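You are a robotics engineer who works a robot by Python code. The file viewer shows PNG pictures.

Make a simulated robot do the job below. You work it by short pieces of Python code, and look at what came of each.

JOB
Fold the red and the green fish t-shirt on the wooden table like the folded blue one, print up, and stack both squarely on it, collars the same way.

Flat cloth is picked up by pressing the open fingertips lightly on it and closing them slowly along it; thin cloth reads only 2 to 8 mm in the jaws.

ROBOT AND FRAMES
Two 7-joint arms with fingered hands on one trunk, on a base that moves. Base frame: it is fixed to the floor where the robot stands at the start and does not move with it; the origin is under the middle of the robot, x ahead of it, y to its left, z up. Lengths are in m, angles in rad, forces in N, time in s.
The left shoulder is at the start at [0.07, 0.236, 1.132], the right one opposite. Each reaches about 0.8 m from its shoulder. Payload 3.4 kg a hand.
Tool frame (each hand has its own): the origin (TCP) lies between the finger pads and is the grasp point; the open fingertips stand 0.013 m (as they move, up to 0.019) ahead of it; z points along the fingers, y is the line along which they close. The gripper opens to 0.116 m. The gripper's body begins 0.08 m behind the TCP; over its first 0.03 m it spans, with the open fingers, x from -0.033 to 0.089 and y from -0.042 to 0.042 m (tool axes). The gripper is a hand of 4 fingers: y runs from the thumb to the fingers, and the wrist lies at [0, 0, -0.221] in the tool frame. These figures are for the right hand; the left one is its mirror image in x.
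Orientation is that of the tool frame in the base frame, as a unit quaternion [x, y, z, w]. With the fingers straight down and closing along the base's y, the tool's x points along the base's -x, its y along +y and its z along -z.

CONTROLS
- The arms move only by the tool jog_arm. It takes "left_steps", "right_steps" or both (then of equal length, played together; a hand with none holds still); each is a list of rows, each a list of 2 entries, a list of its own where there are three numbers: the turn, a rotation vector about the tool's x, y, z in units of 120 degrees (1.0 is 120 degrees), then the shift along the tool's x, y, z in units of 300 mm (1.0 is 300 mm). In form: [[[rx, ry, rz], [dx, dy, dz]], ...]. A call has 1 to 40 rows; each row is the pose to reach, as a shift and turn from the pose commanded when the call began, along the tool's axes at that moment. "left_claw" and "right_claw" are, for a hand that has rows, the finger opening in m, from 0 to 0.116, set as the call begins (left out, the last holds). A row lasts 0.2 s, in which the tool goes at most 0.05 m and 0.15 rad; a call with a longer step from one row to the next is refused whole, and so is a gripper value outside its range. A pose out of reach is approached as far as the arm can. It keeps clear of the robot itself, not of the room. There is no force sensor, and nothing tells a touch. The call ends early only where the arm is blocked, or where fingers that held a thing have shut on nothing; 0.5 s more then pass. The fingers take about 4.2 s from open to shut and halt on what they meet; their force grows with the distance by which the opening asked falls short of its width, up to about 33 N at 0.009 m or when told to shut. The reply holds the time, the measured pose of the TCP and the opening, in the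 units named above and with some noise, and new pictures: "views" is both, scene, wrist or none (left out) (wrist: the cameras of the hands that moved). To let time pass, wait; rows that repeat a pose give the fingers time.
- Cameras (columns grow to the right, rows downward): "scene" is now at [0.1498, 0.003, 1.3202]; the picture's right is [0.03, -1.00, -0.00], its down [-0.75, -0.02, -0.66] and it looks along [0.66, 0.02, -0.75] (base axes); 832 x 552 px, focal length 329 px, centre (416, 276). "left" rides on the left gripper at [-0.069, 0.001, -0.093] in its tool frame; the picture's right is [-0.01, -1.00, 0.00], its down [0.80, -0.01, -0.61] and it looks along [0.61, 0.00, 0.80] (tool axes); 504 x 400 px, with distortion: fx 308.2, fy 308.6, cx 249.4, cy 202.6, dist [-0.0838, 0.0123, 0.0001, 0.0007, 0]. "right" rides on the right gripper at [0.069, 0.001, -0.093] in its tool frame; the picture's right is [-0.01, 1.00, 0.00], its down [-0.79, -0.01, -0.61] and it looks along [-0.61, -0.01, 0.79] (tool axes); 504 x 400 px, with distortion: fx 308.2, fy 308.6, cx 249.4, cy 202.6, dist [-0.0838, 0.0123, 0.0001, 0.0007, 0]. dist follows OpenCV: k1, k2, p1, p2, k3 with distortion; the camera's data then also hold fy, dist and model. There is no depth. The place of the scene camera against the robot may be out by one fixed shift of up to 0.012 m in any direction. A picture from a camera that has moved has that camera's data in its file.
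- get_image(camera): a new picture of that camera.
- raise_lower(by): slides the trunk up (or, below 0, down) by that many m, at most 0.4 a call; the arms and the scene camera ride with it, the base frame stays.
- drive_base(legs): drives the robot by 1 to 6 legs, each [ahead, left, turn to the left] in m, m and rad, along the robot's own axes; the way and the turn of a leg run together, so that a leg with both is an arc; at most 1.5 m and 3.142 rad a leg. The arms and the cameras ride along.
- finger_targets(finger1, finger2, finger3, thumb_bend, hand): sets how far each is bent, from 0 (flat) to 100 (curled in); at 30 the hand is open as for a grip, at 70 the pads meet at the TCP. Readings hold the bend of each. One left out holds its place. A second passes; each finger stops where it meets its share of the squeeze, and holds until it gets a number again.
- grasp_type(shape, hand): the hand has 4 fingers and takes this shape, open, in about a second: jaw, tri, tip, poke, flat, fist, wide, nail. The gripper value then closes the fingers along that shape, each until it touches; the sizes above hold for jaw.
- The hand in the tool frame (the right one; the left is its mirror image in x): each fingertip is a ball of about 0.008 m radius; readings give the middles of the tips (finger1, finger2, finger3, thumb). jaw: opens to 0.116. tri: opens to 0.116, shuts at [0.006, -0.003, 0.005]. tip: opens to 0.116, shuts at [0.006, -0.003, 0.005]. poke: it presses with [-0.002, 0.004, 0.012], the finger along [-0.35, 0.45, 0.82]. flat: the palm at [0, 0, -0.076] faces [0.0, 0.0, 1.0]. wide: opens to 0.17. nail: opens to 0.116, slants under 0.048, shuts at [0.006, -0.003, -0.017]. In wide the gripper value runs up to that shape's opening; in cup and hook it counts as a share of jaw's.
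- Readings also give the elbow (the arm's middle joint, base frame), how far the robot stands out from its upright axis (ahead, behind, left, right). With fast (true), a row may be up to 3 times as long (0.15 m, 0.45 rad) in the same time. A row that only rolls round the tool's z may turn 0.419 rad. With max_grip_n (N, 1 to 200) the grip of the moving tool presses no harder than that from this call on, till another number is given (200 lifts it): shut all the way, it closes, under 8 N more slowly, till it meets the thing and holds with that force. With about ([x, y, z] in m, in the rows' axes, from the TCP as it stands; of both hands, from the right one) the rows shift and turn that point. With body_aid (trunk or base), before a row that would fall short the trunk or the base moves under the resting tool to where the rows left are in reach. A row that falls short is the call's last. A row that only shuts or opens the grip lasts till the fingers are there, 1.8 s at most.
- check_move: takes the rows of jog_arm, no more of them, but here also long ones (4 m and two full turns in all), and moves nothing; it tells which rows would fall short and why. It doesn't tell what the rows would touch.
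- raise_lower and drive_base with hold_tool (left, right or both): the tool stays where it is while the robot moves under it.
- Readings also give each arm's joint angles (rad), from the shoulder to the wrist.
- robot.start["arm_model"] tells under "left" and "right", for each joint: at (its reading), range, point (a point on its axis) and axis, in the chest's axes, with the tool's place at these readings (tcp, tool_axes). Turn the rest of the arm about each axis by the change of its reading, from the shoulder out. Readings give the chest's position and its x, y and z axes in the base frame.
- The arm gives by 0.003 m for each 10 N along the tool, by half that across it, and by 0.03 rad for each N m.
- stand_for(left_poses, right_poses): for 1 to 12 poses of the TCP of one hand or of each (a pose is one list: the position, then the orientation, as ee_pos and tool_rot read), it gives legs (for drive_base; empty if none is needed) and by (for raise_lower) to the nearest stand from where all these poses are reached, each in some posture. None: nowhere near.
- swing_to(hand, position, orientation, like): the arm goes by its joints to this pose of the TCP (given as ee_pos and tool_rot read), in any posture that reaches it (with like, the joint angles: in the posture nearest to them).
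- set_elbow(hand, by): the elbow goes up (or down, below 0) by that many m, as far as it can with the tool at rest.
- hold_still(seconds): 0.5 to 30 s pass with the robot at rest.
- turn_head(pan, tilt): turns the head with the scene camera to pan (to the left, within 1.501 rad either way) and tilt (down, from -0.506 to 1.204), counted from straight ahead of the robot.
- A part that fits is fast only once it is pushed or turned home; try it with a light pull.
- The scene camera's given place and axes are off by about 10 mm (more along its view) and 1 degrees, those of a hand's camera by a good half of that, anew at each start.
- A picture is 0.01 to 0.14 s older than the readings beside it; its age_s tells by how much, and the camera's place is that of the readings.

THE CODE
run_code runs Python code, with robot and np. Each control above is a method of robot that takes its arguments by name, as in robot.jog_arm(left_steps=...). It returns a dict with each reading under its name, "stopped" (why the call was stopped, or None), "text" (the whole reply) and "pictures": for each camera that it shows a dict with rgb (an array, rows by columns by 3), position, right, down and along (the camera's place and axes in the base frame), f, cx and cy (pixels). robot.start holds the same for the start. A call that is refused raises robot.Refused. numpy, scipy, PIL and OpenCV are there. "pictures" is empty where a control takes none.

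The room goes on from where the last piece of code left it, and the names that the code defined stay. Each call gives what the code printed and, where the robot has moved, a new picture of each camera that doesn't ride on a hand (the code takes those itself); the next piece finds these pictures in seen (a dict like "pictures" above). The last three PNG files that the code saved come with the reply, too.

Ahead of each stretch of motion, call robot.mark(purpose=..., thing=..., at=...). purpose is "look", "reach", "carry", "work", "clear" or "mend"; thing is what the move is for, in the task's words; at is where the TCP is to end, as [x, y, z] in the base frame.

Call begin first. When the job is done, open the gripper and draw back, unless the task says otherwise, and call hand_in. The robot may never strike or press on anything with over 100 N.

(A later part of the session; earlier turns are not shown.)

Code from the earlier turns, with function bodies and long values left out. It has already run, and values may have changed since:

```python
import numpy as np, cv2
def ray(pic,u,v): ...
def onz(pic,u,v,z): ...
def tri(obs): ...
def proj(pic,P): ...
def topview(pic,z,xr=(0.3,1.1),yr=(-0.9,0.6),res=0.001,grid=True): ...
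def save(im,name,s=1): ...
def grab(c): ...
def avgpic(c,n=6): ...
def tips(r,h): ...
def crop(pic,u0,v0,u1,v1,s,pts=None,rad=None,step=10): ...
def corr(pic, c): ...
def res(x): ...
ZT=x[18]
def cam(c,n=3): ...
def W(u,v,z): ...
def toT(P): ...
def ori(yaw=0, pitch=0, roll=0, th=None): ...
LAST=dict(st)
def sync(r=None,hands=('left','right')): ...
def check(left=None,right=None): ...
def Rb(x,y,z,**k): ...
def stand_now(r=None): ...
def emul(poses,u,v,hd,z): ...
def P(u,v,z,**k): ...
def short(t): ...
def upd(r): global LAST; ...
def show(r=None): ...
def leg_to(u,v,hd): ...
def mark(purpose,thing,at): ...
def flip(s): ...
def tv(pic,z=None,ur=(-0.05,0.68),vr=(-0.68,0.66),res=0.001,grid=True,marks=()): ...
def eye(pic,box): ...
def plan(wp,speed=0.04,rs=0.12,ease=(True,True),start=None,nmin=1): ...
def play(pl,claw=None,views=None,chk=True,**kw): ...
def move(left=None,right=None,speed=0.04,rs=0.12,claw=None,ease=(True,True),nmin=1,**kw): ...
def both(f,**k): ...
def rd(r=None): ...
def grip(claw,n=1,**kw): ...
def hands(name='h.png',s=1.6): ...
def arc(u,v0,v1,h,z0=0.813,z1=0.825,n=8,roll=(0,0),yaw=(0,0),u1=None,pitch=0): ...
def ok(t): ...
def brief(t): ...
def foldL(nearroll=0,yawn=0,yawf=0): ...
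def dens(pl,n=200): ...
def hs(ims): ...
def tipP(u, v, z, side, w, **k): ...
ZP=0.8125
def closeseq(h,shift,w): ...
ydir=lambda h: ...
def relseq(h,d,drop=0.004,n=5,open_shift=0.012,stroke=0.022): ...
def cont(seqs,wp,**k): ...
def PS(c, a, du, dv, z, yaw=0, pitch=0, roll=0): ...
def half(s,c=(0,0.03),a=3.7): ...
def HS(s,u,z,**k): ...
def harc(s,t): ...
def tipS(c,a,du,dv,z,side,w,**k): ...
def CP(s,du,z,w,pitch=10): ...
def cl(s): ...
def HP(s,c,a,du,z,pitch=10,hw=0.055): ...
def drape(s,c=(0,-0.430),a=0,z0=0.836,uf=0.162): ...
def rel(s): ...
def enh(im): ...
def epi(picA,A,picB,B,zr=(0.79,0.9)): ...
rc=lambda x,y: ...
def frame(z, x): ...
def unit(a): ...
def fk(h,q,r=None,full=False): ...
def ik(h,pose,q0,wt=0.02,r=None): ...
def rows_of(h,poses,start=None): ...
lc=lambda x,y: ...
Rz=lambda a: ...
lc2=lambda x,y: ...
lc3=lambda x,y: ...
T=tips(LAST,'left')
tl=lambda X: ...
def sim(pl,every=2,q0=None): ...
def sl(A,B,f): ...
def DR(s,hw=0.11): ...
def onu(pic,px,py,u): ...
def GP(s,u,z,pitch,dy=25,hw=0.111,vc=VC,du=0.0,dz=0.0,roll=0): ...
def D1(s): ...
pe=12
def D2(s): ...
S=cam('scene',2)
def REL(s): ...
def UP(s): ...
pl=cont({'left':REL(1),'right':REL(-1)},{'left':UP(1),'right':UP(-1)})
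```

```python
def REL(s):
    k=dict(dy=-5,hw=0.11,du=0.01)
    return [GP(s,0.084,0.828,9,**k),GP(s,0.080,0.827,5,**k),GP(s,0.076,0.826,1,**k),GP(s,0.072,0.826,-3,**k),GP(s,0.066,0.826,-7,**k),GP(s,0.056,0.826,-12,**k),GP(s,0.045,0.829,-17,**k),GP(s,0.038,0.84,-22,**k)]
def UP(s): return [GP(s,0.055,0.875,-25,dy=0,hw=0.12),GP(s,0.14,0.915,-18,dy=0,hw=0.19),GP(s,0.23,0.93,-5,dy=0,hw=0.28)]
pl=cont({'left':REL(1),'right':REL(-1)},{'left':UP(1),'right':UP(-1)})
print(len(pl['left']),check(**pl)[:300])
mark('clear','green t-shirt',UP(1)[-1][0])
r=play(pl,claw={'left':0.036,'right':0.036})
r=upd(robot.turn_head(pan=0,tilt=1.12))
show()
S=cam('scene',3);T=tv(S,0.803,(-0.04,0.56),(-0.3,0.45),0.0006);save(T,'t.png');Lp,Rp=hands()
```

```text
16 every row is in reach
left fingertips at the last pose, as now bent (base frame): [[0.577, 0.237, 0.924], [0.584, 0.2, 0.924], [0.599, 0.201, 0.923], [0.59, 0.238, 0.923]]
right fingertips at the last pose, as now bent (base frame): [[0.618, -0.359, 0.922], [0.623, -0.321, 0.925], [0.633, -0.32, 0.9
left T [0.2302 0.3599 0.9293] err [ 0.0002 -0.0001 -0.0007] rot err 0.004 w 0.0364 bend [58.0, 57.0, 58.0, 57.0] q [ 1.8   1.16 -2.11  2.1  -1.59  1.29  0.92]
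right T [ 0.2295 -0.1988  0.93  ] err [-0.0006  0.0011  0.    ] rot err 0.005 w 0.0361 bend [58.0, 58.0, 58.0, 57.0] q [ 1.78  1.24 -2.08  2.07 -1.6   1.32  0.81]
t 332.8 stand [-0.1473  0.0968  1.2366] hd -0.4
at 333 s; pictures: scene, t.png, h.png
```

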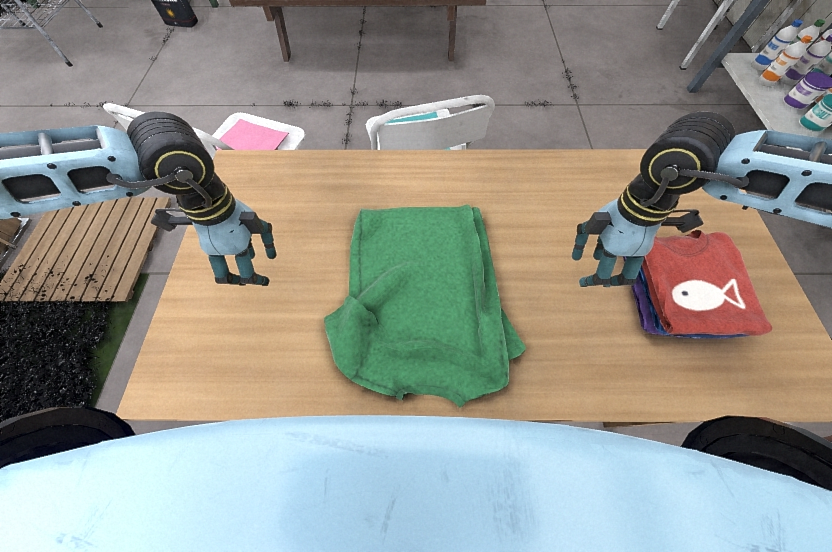

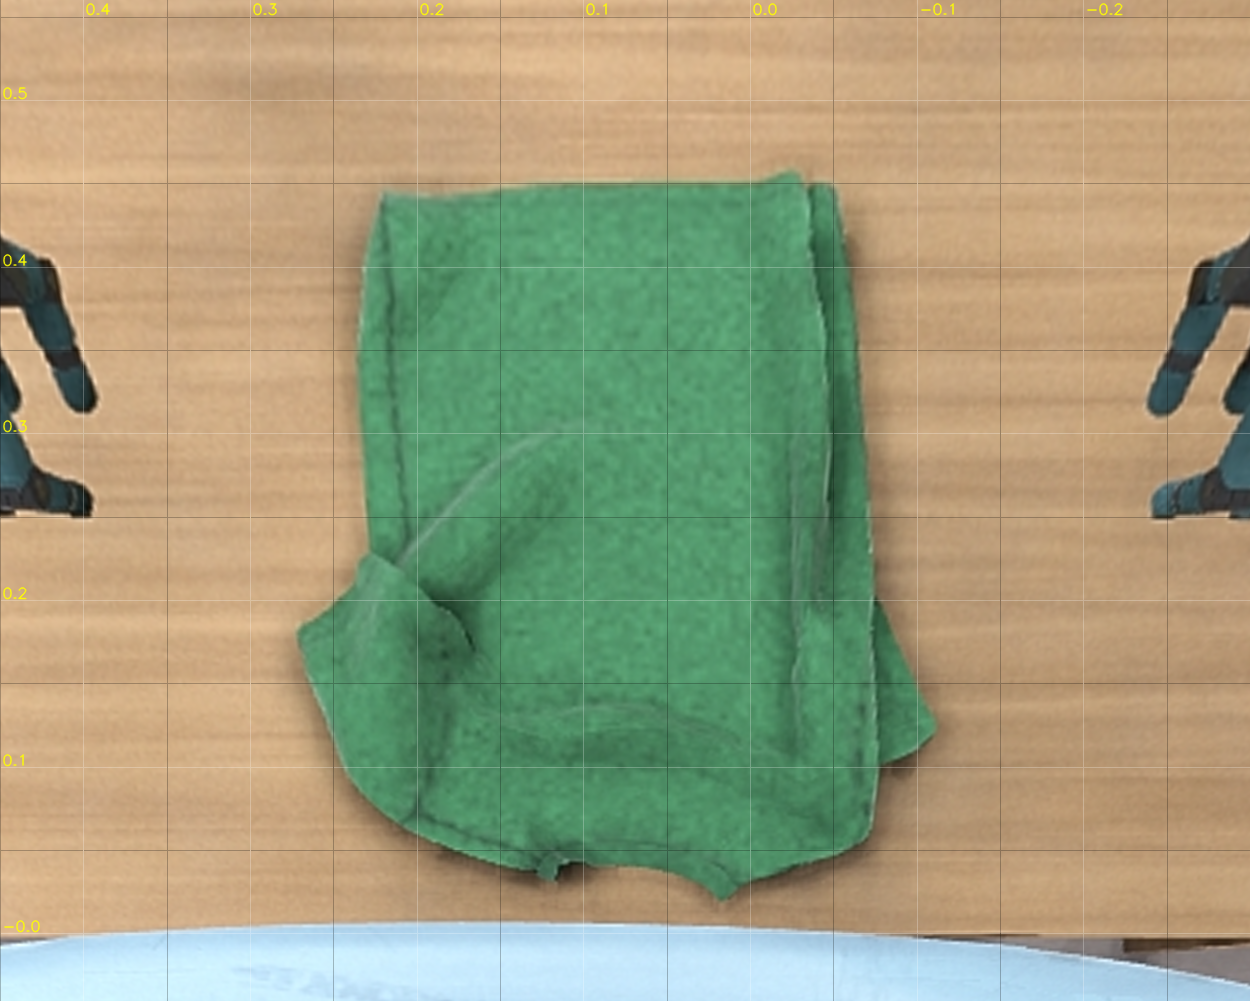

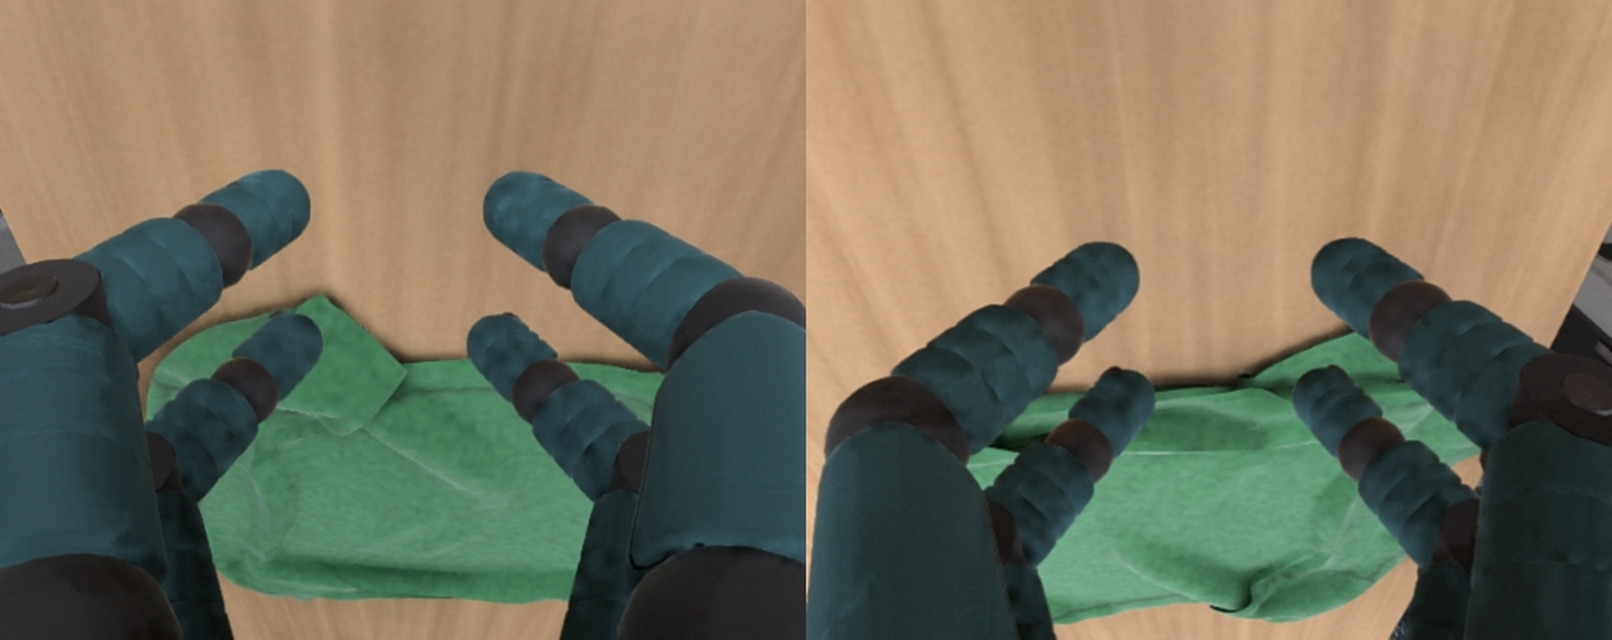

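```python
import linecache
ks=[k for k in linecache.cache if k.startswith('code')]
ks.sort(key=lambda k:int(k[4:]))
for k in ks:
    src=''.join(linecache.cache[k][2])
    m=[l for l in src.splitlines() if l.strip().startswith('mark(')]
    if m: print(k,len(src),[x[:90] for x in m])
```

```text
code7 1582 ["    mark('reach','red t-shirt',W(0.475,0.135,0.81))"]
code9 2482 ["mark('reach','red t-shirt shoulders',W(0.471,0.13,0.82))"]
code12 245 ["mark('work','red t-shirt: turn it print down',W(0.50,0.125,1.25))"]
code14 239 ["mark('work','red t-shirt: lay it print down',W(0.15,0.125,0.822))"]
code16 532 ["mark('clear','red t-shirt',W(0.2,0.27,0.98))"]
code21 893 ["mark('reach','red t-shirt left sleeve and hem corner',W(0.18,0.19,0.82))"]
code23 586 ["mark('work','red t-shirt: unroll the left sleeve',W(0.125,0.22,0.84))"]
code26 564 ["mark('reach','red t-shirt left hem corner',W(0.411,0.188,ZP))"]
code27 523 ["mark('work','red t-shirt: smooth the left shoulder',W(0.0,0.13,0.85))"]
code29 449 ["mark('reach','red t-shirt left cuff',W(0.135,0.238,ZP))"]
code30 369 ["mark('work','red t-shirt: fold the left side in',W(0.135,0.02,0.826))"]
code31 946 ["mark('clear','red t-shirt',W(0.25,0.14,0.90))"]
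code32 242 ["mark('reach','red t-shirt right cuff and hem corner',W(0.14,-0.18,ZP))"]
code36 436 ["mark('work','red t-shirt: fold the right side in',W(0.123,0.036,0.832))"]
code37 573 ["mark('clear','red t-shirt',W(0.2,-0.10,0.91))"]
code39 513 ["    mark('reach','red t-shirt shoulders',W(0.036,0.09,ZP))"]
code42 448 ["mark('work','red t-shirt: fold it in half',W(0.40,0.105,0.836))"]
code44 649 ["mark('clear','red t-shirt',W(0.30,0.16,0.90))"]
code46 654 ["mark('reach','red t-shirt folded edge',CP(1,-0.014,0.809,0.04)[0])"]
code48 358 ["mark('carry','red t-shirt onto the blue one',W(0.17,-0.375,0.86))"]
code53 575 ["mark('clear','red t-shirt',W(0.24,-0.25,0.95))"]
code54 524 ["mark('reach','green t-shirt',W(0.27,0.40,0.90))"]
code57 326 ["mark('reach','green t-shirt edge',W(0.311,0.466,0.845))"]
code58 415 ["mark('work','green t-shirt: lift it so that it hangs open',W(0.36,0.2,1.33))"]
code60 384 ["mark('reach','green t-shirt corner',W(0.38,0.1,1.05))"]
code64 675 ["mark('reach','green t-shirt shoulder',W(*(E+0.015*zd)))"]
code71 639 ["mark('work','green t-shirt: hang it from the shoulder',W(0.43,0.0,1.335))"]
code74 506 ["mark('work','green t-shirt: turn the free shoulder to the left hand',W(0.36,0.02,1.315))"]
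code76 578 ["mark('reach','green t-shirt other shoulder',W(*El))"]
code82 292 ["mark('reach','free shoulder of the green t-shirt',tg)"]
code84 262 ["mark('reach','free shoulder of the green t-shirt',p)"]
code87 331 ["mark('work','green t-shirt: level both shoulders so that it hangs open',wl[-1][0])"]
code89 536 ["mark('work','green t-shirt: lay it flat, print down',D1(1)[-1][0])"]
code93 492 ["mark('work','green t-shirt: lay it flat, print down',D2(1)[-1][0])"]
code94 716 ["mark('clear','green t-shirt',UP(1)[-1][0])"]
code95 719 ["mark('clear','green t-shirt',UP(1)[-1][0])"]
at 333 s; pictures: none, as the robot has not moved
```

```python
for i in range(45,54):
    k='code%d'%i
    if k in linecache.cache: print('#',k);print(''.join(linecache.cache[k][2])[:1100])
S=cam('scene',4);T=tv(S,0.803,(0.0,0.5),(-0.2,0.35),0.00045,grid=False);save(enh(T),'t.png')
```

```text
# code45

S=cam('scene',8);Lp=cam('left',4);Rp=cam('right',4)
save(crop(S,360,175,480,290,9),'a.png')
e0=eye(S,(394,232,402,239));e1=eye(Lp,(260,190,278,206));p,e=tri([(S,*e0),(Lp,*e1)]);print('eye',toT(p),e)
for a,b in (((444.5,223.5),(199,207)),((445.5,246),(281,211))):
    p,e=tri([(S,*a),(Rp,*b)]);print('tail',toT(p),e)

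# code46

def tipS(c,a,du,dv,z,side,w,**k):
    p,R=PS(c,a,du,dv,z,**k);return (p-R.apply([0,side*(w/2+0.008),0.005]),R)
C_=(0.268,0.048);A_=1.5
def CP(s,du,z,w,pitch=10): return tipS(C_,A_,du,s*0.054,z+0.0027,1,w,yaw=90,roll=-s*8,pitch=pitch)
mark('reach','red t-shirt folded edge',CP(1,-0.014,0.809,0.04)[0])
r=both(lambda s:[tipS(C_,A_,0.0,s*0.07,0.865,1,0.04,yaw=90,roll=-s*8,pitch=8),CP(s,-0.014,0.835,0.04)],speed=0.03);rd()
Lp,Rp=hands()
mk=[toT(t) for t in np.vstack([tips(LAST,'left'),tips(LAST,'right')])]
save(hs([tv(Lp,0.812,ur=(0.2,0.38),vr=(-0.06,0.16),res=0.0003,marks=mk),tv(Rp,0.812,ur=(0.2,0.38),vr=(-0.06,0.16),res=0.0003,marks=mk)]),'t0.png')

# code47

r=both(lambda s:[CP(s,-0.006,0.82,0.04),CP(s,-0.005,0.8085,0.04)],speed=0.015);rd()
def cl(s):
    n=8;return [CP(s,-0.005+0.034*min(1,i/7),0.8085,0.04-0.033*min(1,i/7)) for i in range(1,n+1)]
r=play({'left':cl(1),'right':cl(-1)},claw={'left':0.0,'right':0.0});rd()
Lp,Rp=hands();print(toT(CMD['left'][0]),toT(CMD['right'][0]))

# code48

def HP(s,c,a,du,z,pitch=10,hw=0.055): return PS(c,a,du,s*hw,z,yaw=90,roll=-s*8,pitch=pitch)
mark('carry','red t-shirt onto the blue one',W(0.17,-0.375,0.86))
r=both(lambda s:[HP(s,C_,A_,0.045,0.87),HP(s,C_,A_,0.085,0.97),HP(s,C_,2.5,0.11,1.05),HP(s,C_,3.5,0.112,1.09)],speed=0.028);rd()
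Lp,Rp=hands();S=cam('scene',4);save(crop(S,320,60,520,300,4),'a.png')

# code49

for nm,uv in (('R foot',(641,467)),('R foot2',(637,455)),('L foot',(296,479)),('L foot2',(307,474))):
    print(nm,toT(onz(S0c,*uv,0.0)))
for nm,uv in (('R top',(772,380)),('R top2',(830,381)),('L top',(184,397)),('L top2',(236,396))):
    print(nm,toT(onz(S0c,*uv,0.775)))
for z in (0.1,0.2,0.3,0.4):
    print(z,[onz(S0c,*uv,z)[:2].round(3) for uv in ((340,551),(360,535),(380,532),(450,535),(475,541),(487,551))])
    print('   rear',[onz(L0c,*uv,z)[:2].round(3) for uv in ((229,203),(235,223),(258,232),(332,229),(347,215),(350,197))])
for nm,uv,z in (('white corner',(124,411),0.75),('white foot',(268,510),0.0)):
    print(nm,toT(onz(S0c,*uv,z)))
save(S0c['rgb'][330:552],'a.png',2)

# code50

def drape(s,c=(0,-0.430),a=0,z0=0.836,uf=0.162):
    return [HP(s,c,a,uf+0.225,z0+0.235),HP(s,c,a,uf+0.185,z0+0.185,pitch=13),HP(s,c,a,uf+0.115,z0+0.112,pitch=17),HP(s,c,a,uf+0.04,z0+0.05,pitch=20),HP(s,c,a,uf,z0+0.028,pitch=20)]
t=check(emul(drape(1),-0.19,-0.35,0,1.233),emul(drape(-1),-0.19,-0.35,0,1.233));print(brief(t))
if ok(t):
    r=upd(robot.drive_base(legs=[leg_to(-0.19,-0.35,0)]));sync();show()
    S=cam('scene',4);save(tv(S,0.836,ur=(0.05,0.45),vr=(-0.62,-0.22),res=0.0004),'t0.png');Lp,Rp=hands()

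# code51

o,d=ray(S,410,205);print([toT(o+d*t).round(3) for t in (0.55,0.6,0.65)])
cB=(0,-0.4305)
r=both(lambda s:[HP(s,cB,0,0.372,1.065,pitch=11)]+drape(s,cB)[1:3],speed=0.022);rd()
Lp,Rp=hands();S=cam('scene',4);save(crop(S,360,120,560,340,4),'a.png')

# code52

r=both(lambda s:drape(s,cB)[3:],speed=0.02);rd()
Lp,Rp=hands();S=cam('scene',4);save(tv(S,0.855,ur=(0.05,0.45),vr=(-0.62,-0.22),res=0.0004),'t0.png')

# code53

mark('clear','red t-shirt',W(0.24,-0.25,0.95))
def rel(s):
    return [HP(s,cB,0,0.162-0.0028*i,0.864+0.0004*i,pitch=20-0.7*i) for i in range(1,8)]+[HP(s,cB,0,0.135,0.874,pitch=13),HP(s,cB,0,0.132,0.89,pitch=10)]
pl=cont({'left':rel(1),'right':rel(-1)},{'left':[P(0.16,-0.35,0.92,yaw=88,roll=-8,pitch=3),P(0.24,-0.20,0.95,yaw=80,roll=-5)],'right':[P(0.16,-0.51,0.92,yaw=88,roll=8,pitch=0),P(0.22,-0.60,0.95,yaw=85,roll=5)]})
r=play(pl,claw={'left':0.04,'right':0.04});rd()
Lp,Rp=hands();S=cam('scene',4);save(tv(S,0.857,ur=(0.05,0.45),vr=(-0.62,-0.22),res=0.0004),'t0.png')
at 333 s; pictures: t.png
```

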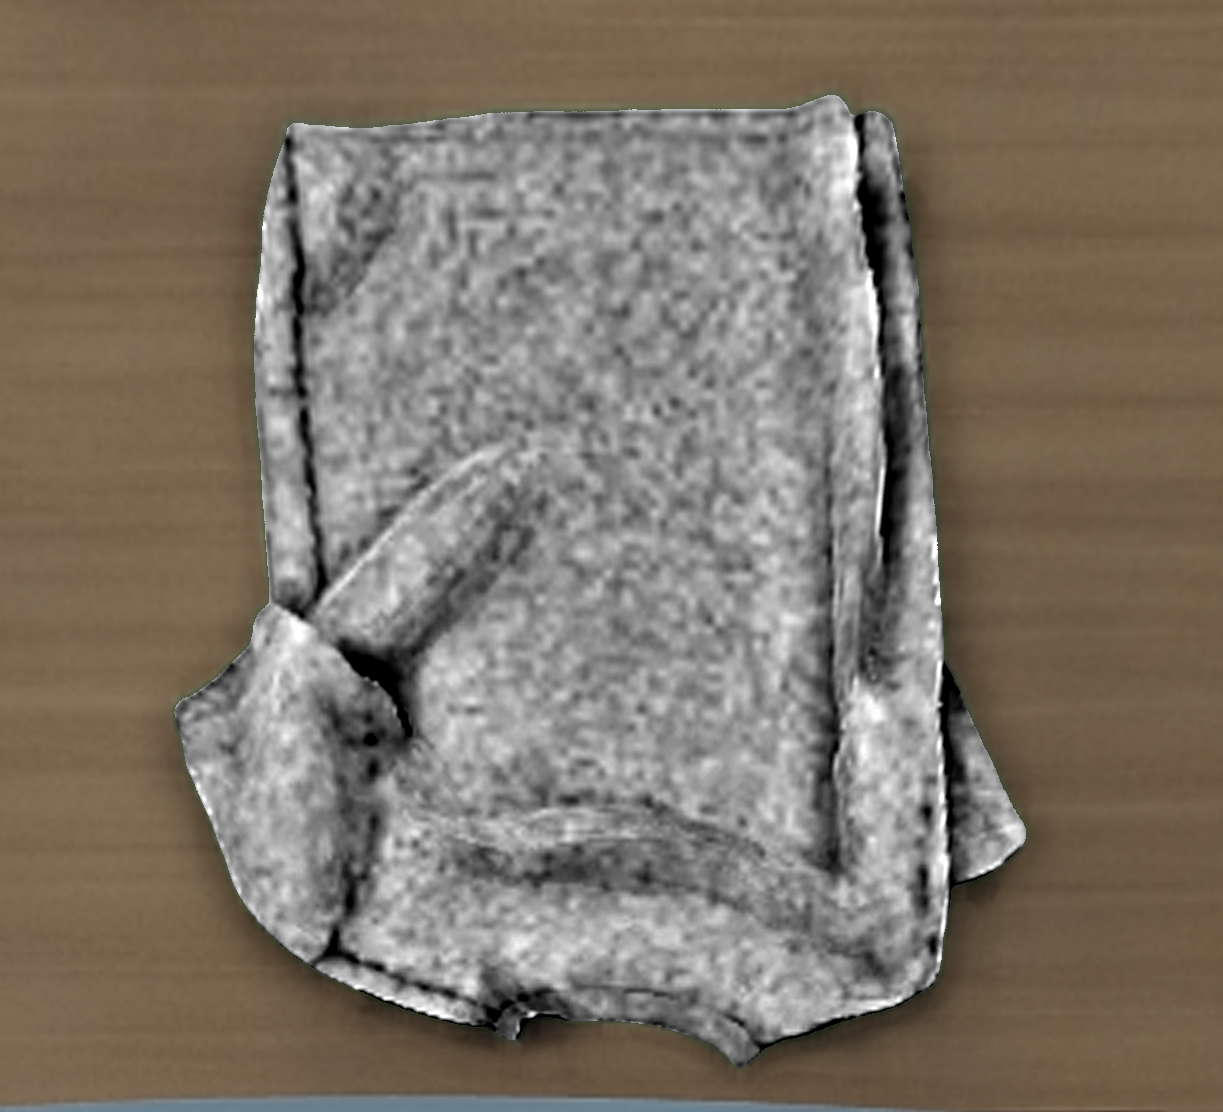

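```python
print(ZT,ZP)
mark('reach','green t-shirt cuffs',W(0.178,0.259,ZP))
r=move(left=[P(0.19,0.29,0.885,yaw=88),P(0.178,0.261,0.852,yaw=85)],right=[P(0.155,-0.135,0.885,yaw=90),P(0.138,-0.109,0.842,yaw=90)],claw={'left':0.022,'right':0.02},speed=0.035);rd()
Lp,Rp=hands()
mk=lambda h:[toT(t) for t in tips(LAST,h)]
save(hs([tv(Lp,0.805,ur=(0.08,0.28),vr=(0.14,0.34),res=0.0003,marks=mk('left')),tv(Rp,0.803,ur=(0.04,0.24),vr=(-0.19,0.01),res=0.0003,marks=mk('right'))]),'t0.png')
```

```text
0.799745272270956 0.8125
left cmd z 0.8520 err [-0.0011  0.0003 -0.0003] rot [0.001 0.001 0.002] w 0.0221 bend [63.0, 63.0, 62.0, 62.0] tipz [0.848  0.8465 0.8468 0.8465]
right cmd z 0.8420 err [-0.0009  0.0011  0.0002] rot [-0.003 -0.     0.004] w 0.0195 bend [63.0, 64.0, 63.0, 63.0] tipz [0.8368 0.8372 0.8364 0.8369]
at 335 s; pictures: scene, h.png, t0.png
```

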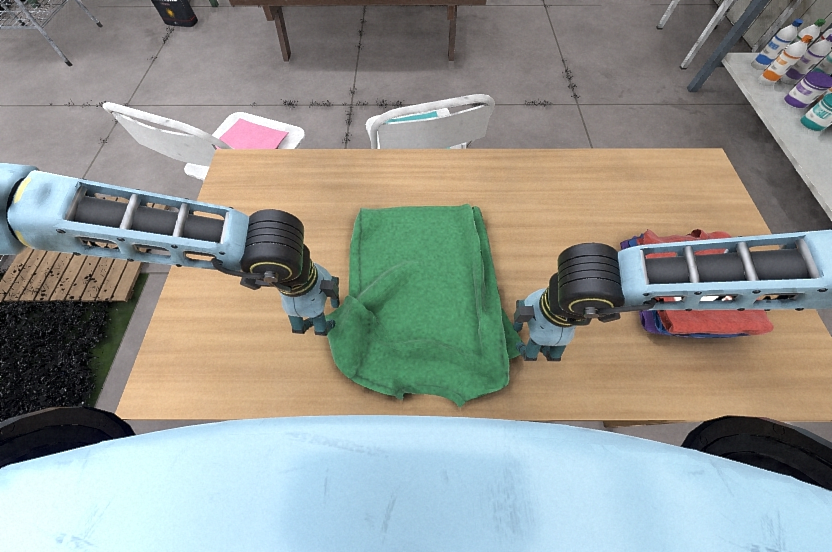

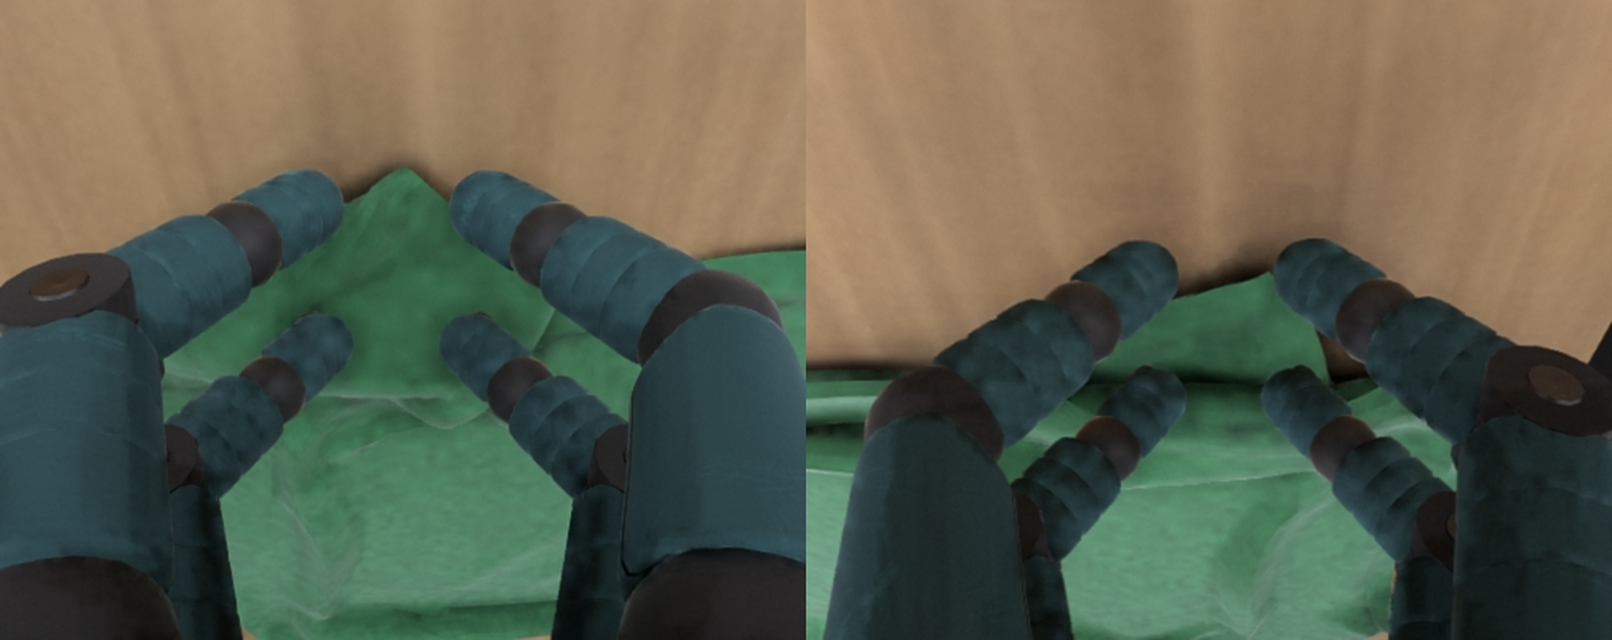

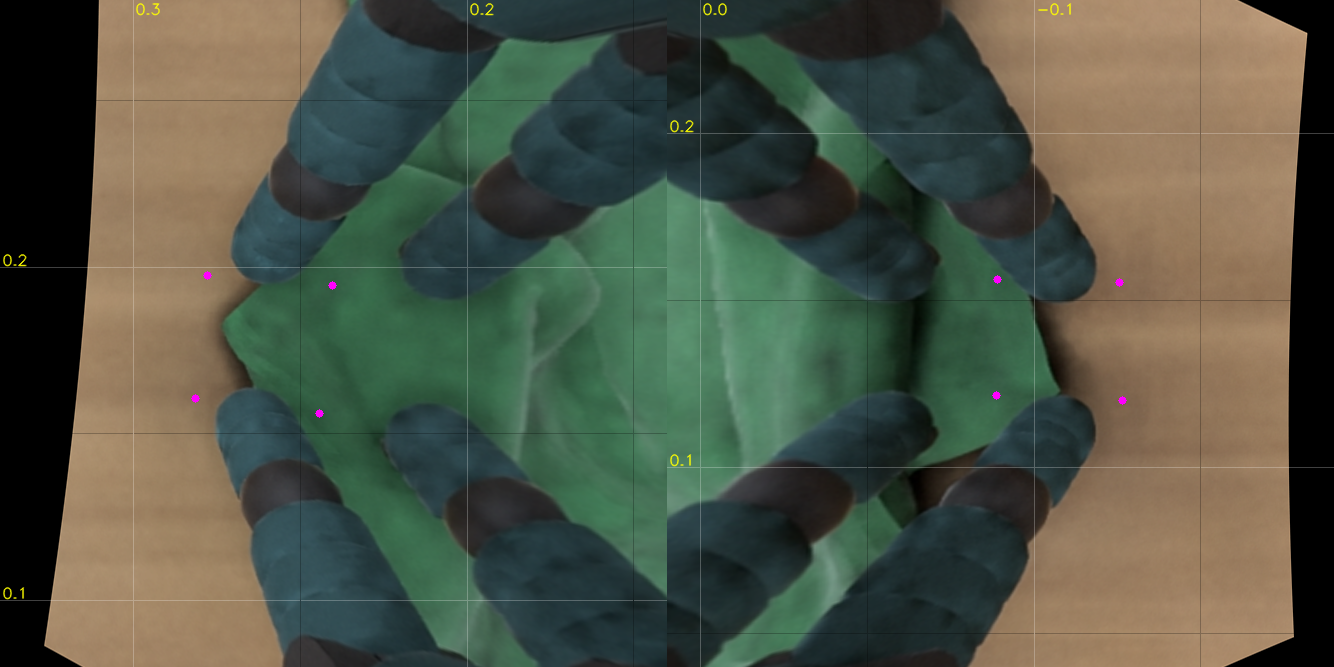

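```python
zz=0.8145
mark('work','green t-shirt: smooth both sleeves outward',W(0.15,0.325,zz))
r=move(left=[P(0.178,0.262,0.825,yaw=85,roll=4),P(0.178,0.262,zz,yaw=85,roll=4)],right=[P(0.137,-0.106,0.825,yaw=90,roll=-4),P(0.137,-0.106,zz,yaw=90,roll=-4)],speed=0.014);rd()
r=move(left=[P(0.174,0.295,zz,yaw=97,roll=4),P(0.148,0.326,zz,yaw=112,roll=4)],right=[P(0.143,-0.148,zz,yaw=90,roll=-4),P(0.148,-0.190,zz,yaw=90,roll=-4)],speed=0.014);rd()
S=cam('scene',3);T=tv(S,0.803,(-0.04,0.56),(-0.3,0.45),0.0006);save(T,'t.png');Lp,Rp=hands()
```

```text
left cmd z 0.8145 err [-0.0003 -0.0002  0.0011] rot [-0.003  0.002  0.002] w 0.0224 bend [63.0, 63.0, 63.0, 62.0] tipz [0.8134 0.8107 0.8099 0.8115]
right cmd z 0.8145 err [-0.0007  0.001   0.002 ] rot [ 0.002 -0.     0.003] w 0.02 bend [63.0, 64.0, 63.0, 63.0] tipz [0.8124 0.8111 0.8095 0.8126]
left cmd z 0.8145 err [ 0.0006 -0.0009  0.0016] rot [-0.003  0.003 -0.001] w 0.0221 bend [63.0, 63.0, 63.0, 62.0] tipz [0.8132 0.8107 0.8101 0.8125]
right cmd z 0.8145 err [-0.0008  0.002   0.0022] rot [-0.001 -0.003 -0.   ] w 0.0198 bend [63.0, 63.0, 63.0, 63.0] tipz [0.8126 0.8101 0.8097 0.8127]
at 339 s; pictures: scene, t.png, h.png
```

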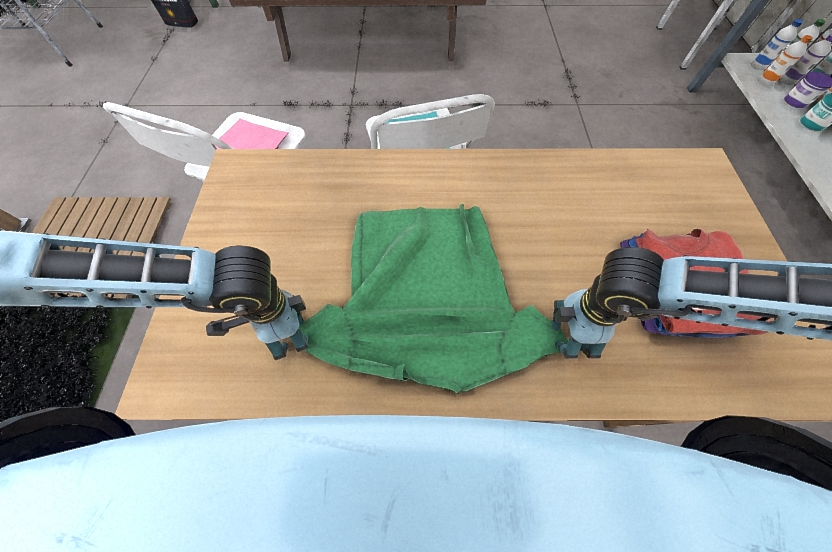

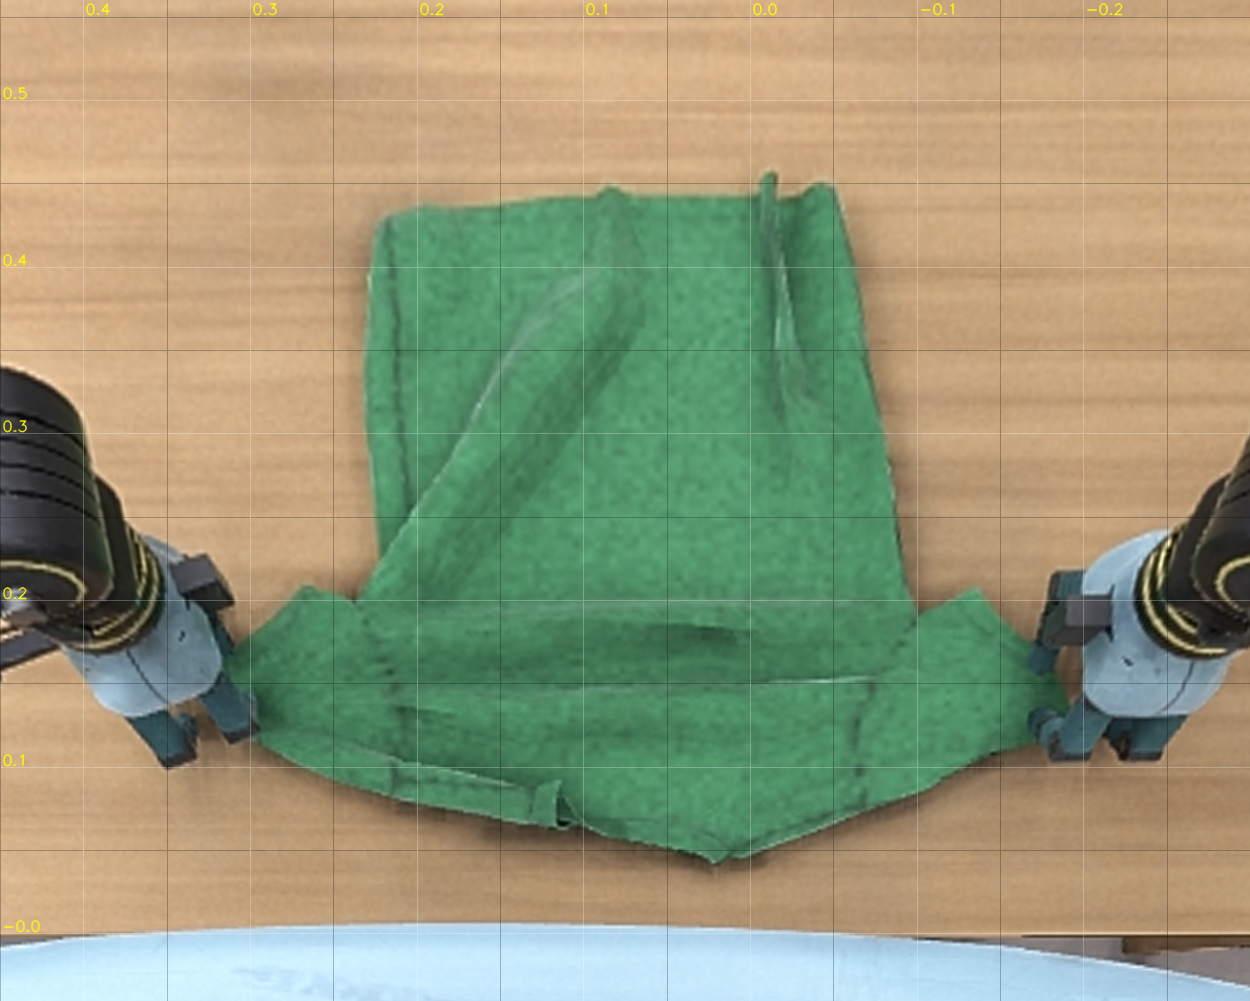

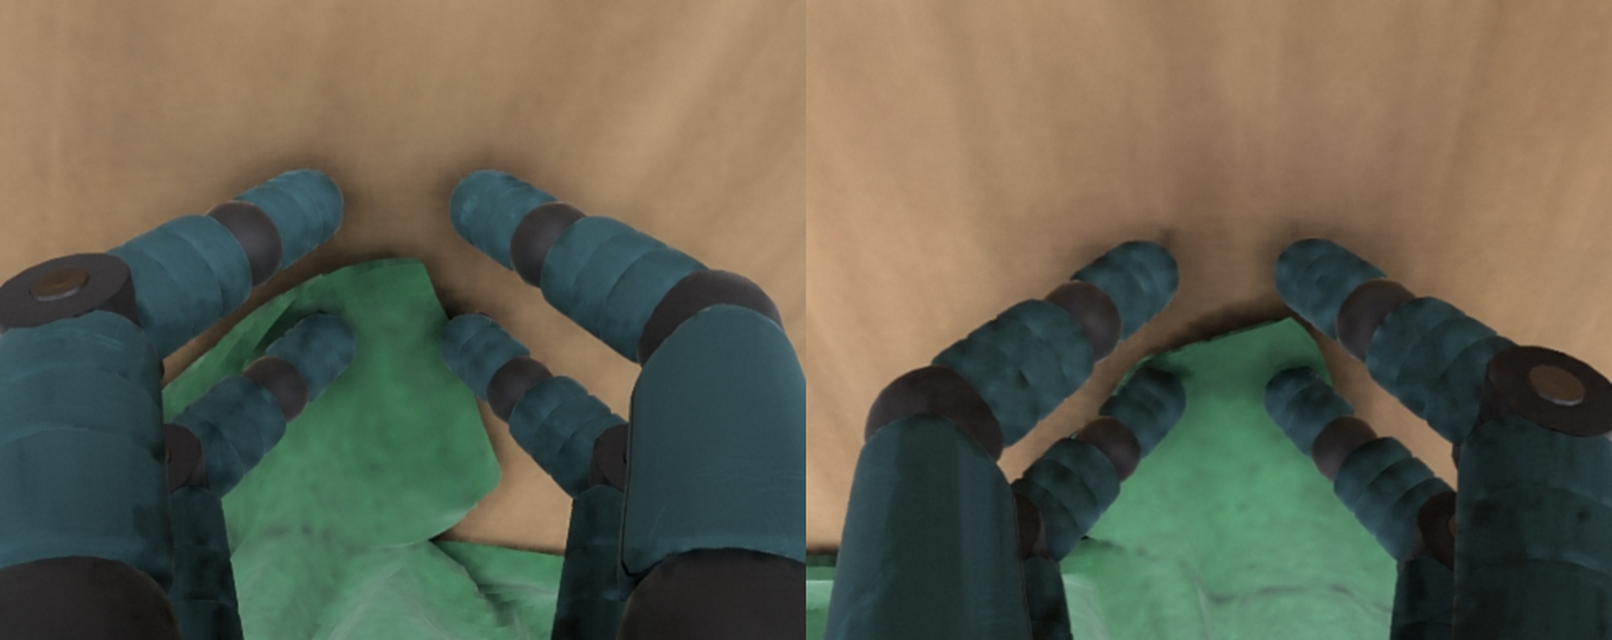

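```python
mark('reach','green t-shirt hem corners',W(0.403,0.232,zz))
Lw=[P(0.148,0.323,0.822,yaw=112,roll=4),P(0.16,0.317,0.85,yaw=108,roll=4,pitch=1),P(0.29,0.27,0.885,yaw=98,roll=4,pitch=7),P(0.39,0.236,0.865,yaw=90,roll=4,pitch=12),P(0.402,0.232,0.846,yaw=90,roll=4,pitch=12)]
Rw=[P(0.148,-0.187,0.822,yaw=90,roll=-4),P(0.16,-0.18,0.85,yaw=90,roll=-4,pitch=1),P(0.29,-0.12,0.885,yaw=95,roll=-4,pitch=7),P(0.398,-0.068,0.868,yaw=100,roll=-4,pitch=12),P(0.41,-0.064,0.85,yaw=100,roll=-4,pitch=12)]
r=move(left=Lw,right=Rw,speed=0.035);rd()
Lp,Rp=hands();S=cam('scene',3)
save(hs([tv(Lp,0.805,ur=(0.3,0.5),vr=(0.1,0.3),res=0.0003,marks=mk('left')),tv(Rp,0.805,ur=(0.3,0.5),vr=(-0.13,0.07),res=0.0003,marks=mk('right'))]),'t0.png')
T=tv(S,0.803,(-0.04,0.56),(-0.3,0.45),0.0006);save(T,'t.png')
```

```text
left cmd z 0.8460 err [ 0.0003  0.0002 -0.0002] rot [-0.004 -0.003  0.004] w 0.0224 bend [63.0, 62.0, 63.0, 62.0] tipz [0.84   0.8359 0.8432 0.8459]
right cmd z 0.8500 err [-0.0002  0.0015  0.0003] rot [ 0.    -0.002  0.   ] w 0.0198 bend [63.0, 63.0, 63.0, 63.0] tipz [0.8436 0.8397 0.847  0.8505]
at 342 s; pictures: scene, h.png, t0.png, t.png
```

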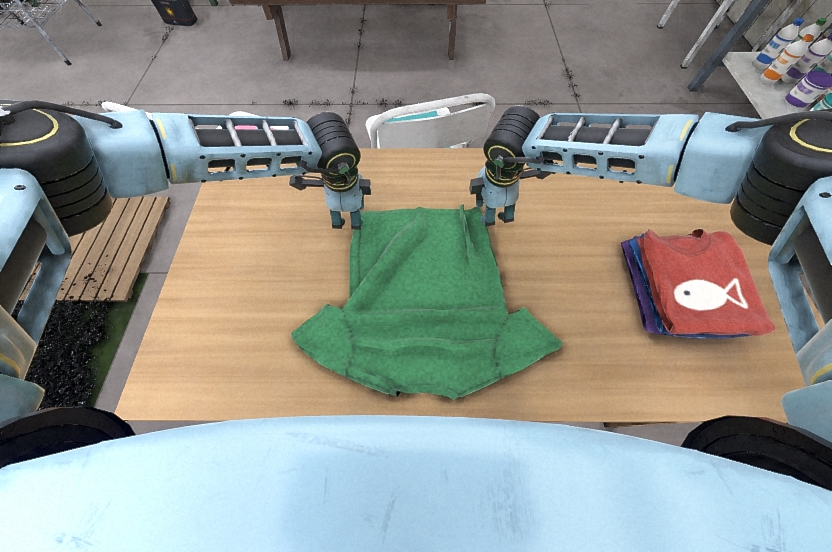

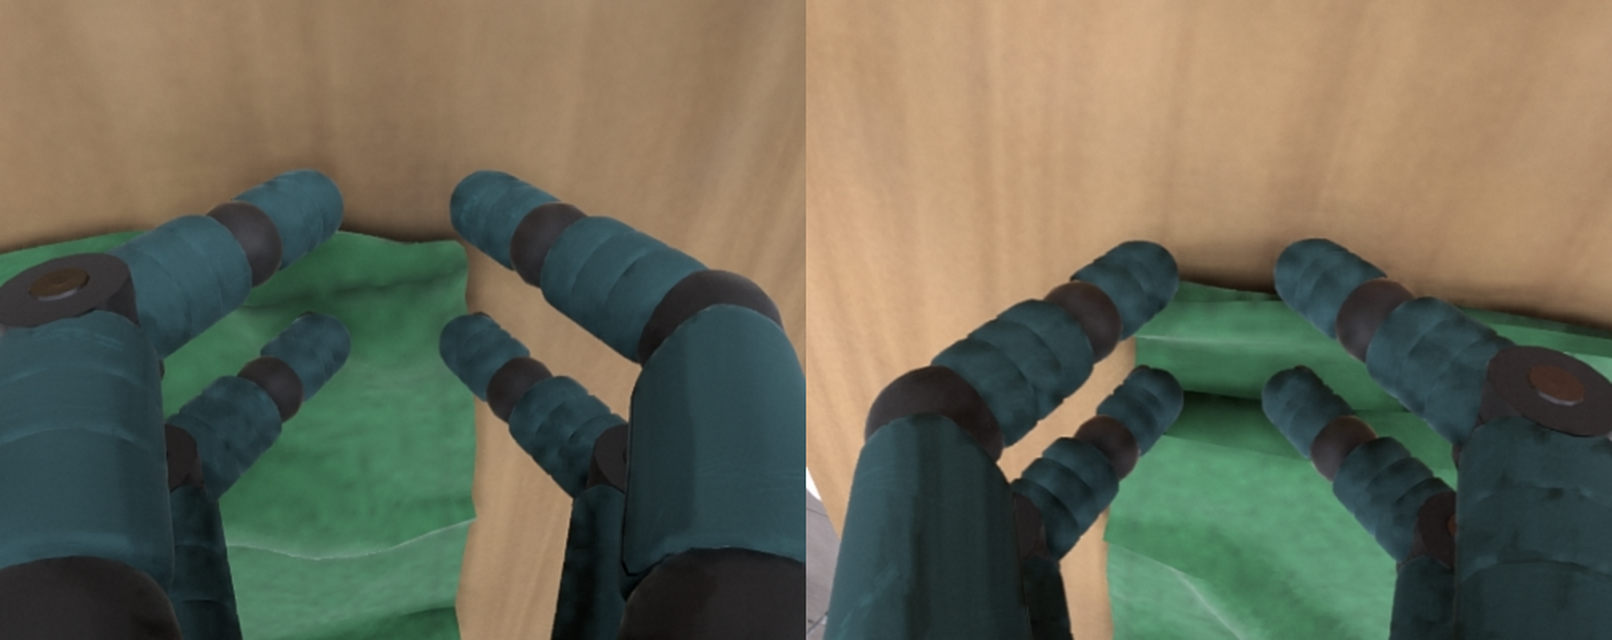

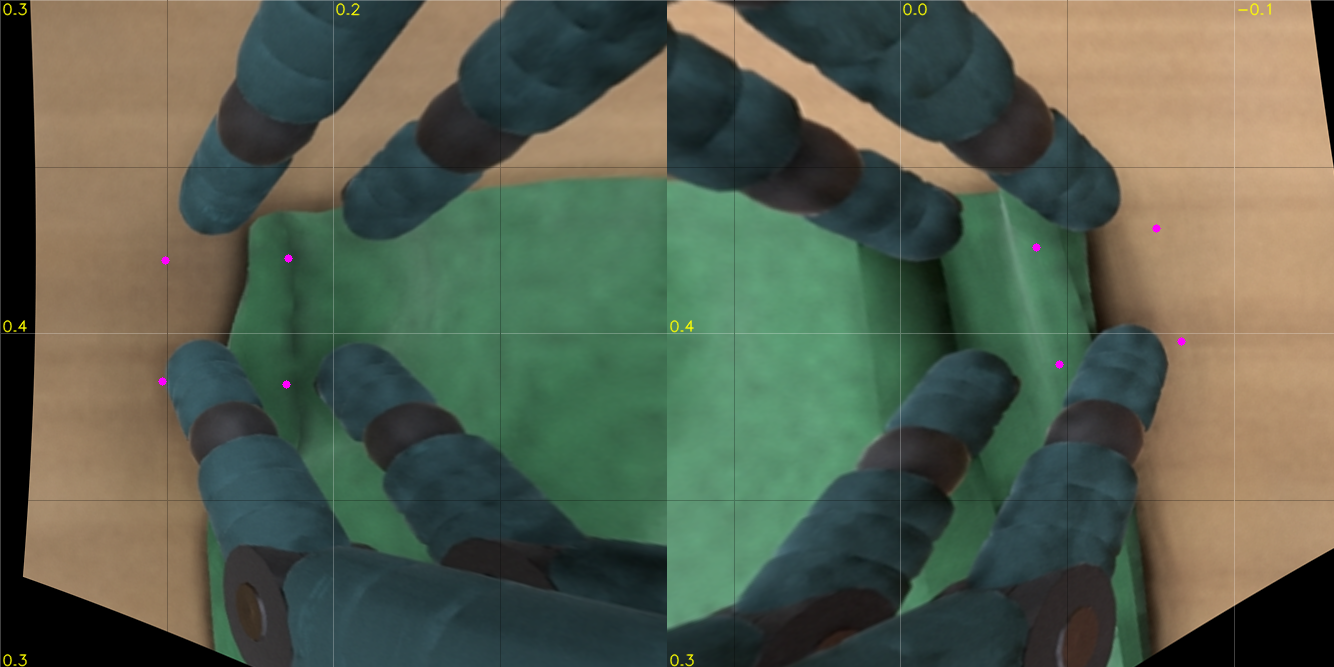

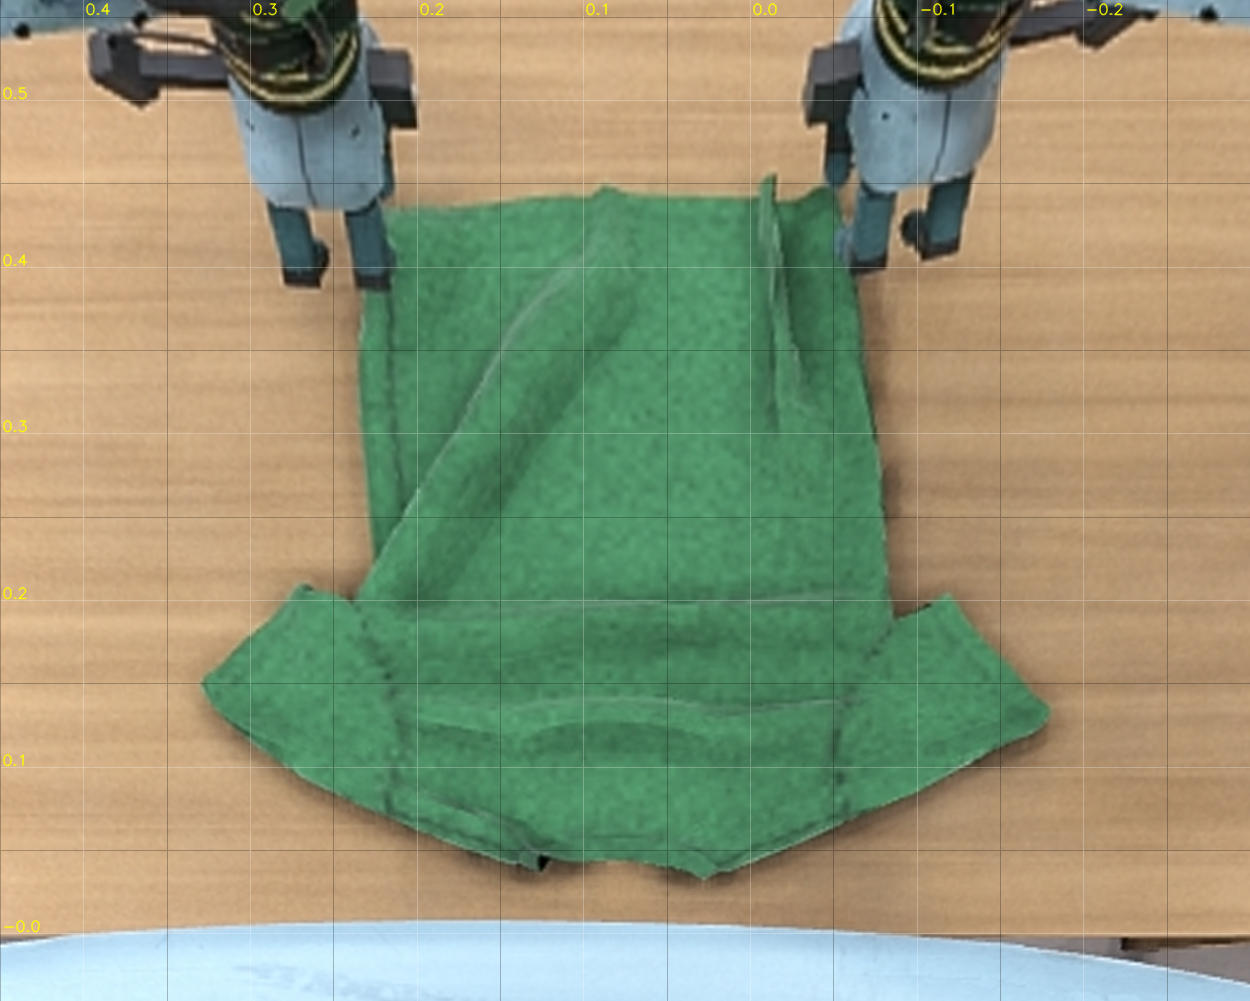

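```python
mark('work','green t-shirt: smooth the hem corners outward',W(0.433,0.249,zz))
r=move(left=[P(0.402,0.232,0.826,yaw=90,roll=4,pitch=3),P(0.402,0.232,zz,yaw=90,roll=4,pitch=1)],right=[P(0.409,-0.064,0.828,yaw=100,roll=-4,pitch=3),P(0.409,-0.064,zz+0.001,yaw=100,roll=-4,pitch=1)],speed=0.014);rd()
r=move(left=[P(0.433,0.249,zz,yaw=90,roll=4,pitch=1)],right=[P(0.432,-0.103,zz+0.001,yaw=92,roll=-4,pitch=1)],speed=0.012);rd()
S=cam('scene',3);T=tv(S,0.803,(-0.04,0.56),(-0.3,0.45),0.0006);save(T,'t.png');Lp,Rp=hands()
```

```text
left cmd z 0.8145 err [-0.0003 -0.      0.0017] rot [ 0.002 -0.    -0.001] w 0.0224 bend [63.0, 63.0, 62.0, 62.0] tipz [0.8136 0.8112 0.8113 0.8127]
right cmd z 0.8155 err [-0.0005  0.001   0.0012] rot [-0.001 -0.001  0.002] w 0.02 bend [63.0, 64.0, 63.0, 63.0] tipz [0.8126 0.8116 0.8099 0.8128]
left cmd z 0.8145 err [-0.001  -0.0015  0.002 ] rot [-0.002  0.004  0.001] w 0.0224 bend [63.0, 62.0, 62.0, 62.0] tipz [0.8139 0.8097 0.8109 0.8128]
right cmd z 0.8155 err [-0.0014  0.0019  0.0013] rot [-0.004 -0.002 -0.002] w 0.0205 bend [63.0, 62.0, 63.0, 63.0] tipz [0.8125 0.8102 0.8117 0.813 ]
at 345 s; pictures: scene, t.png, h.png
```

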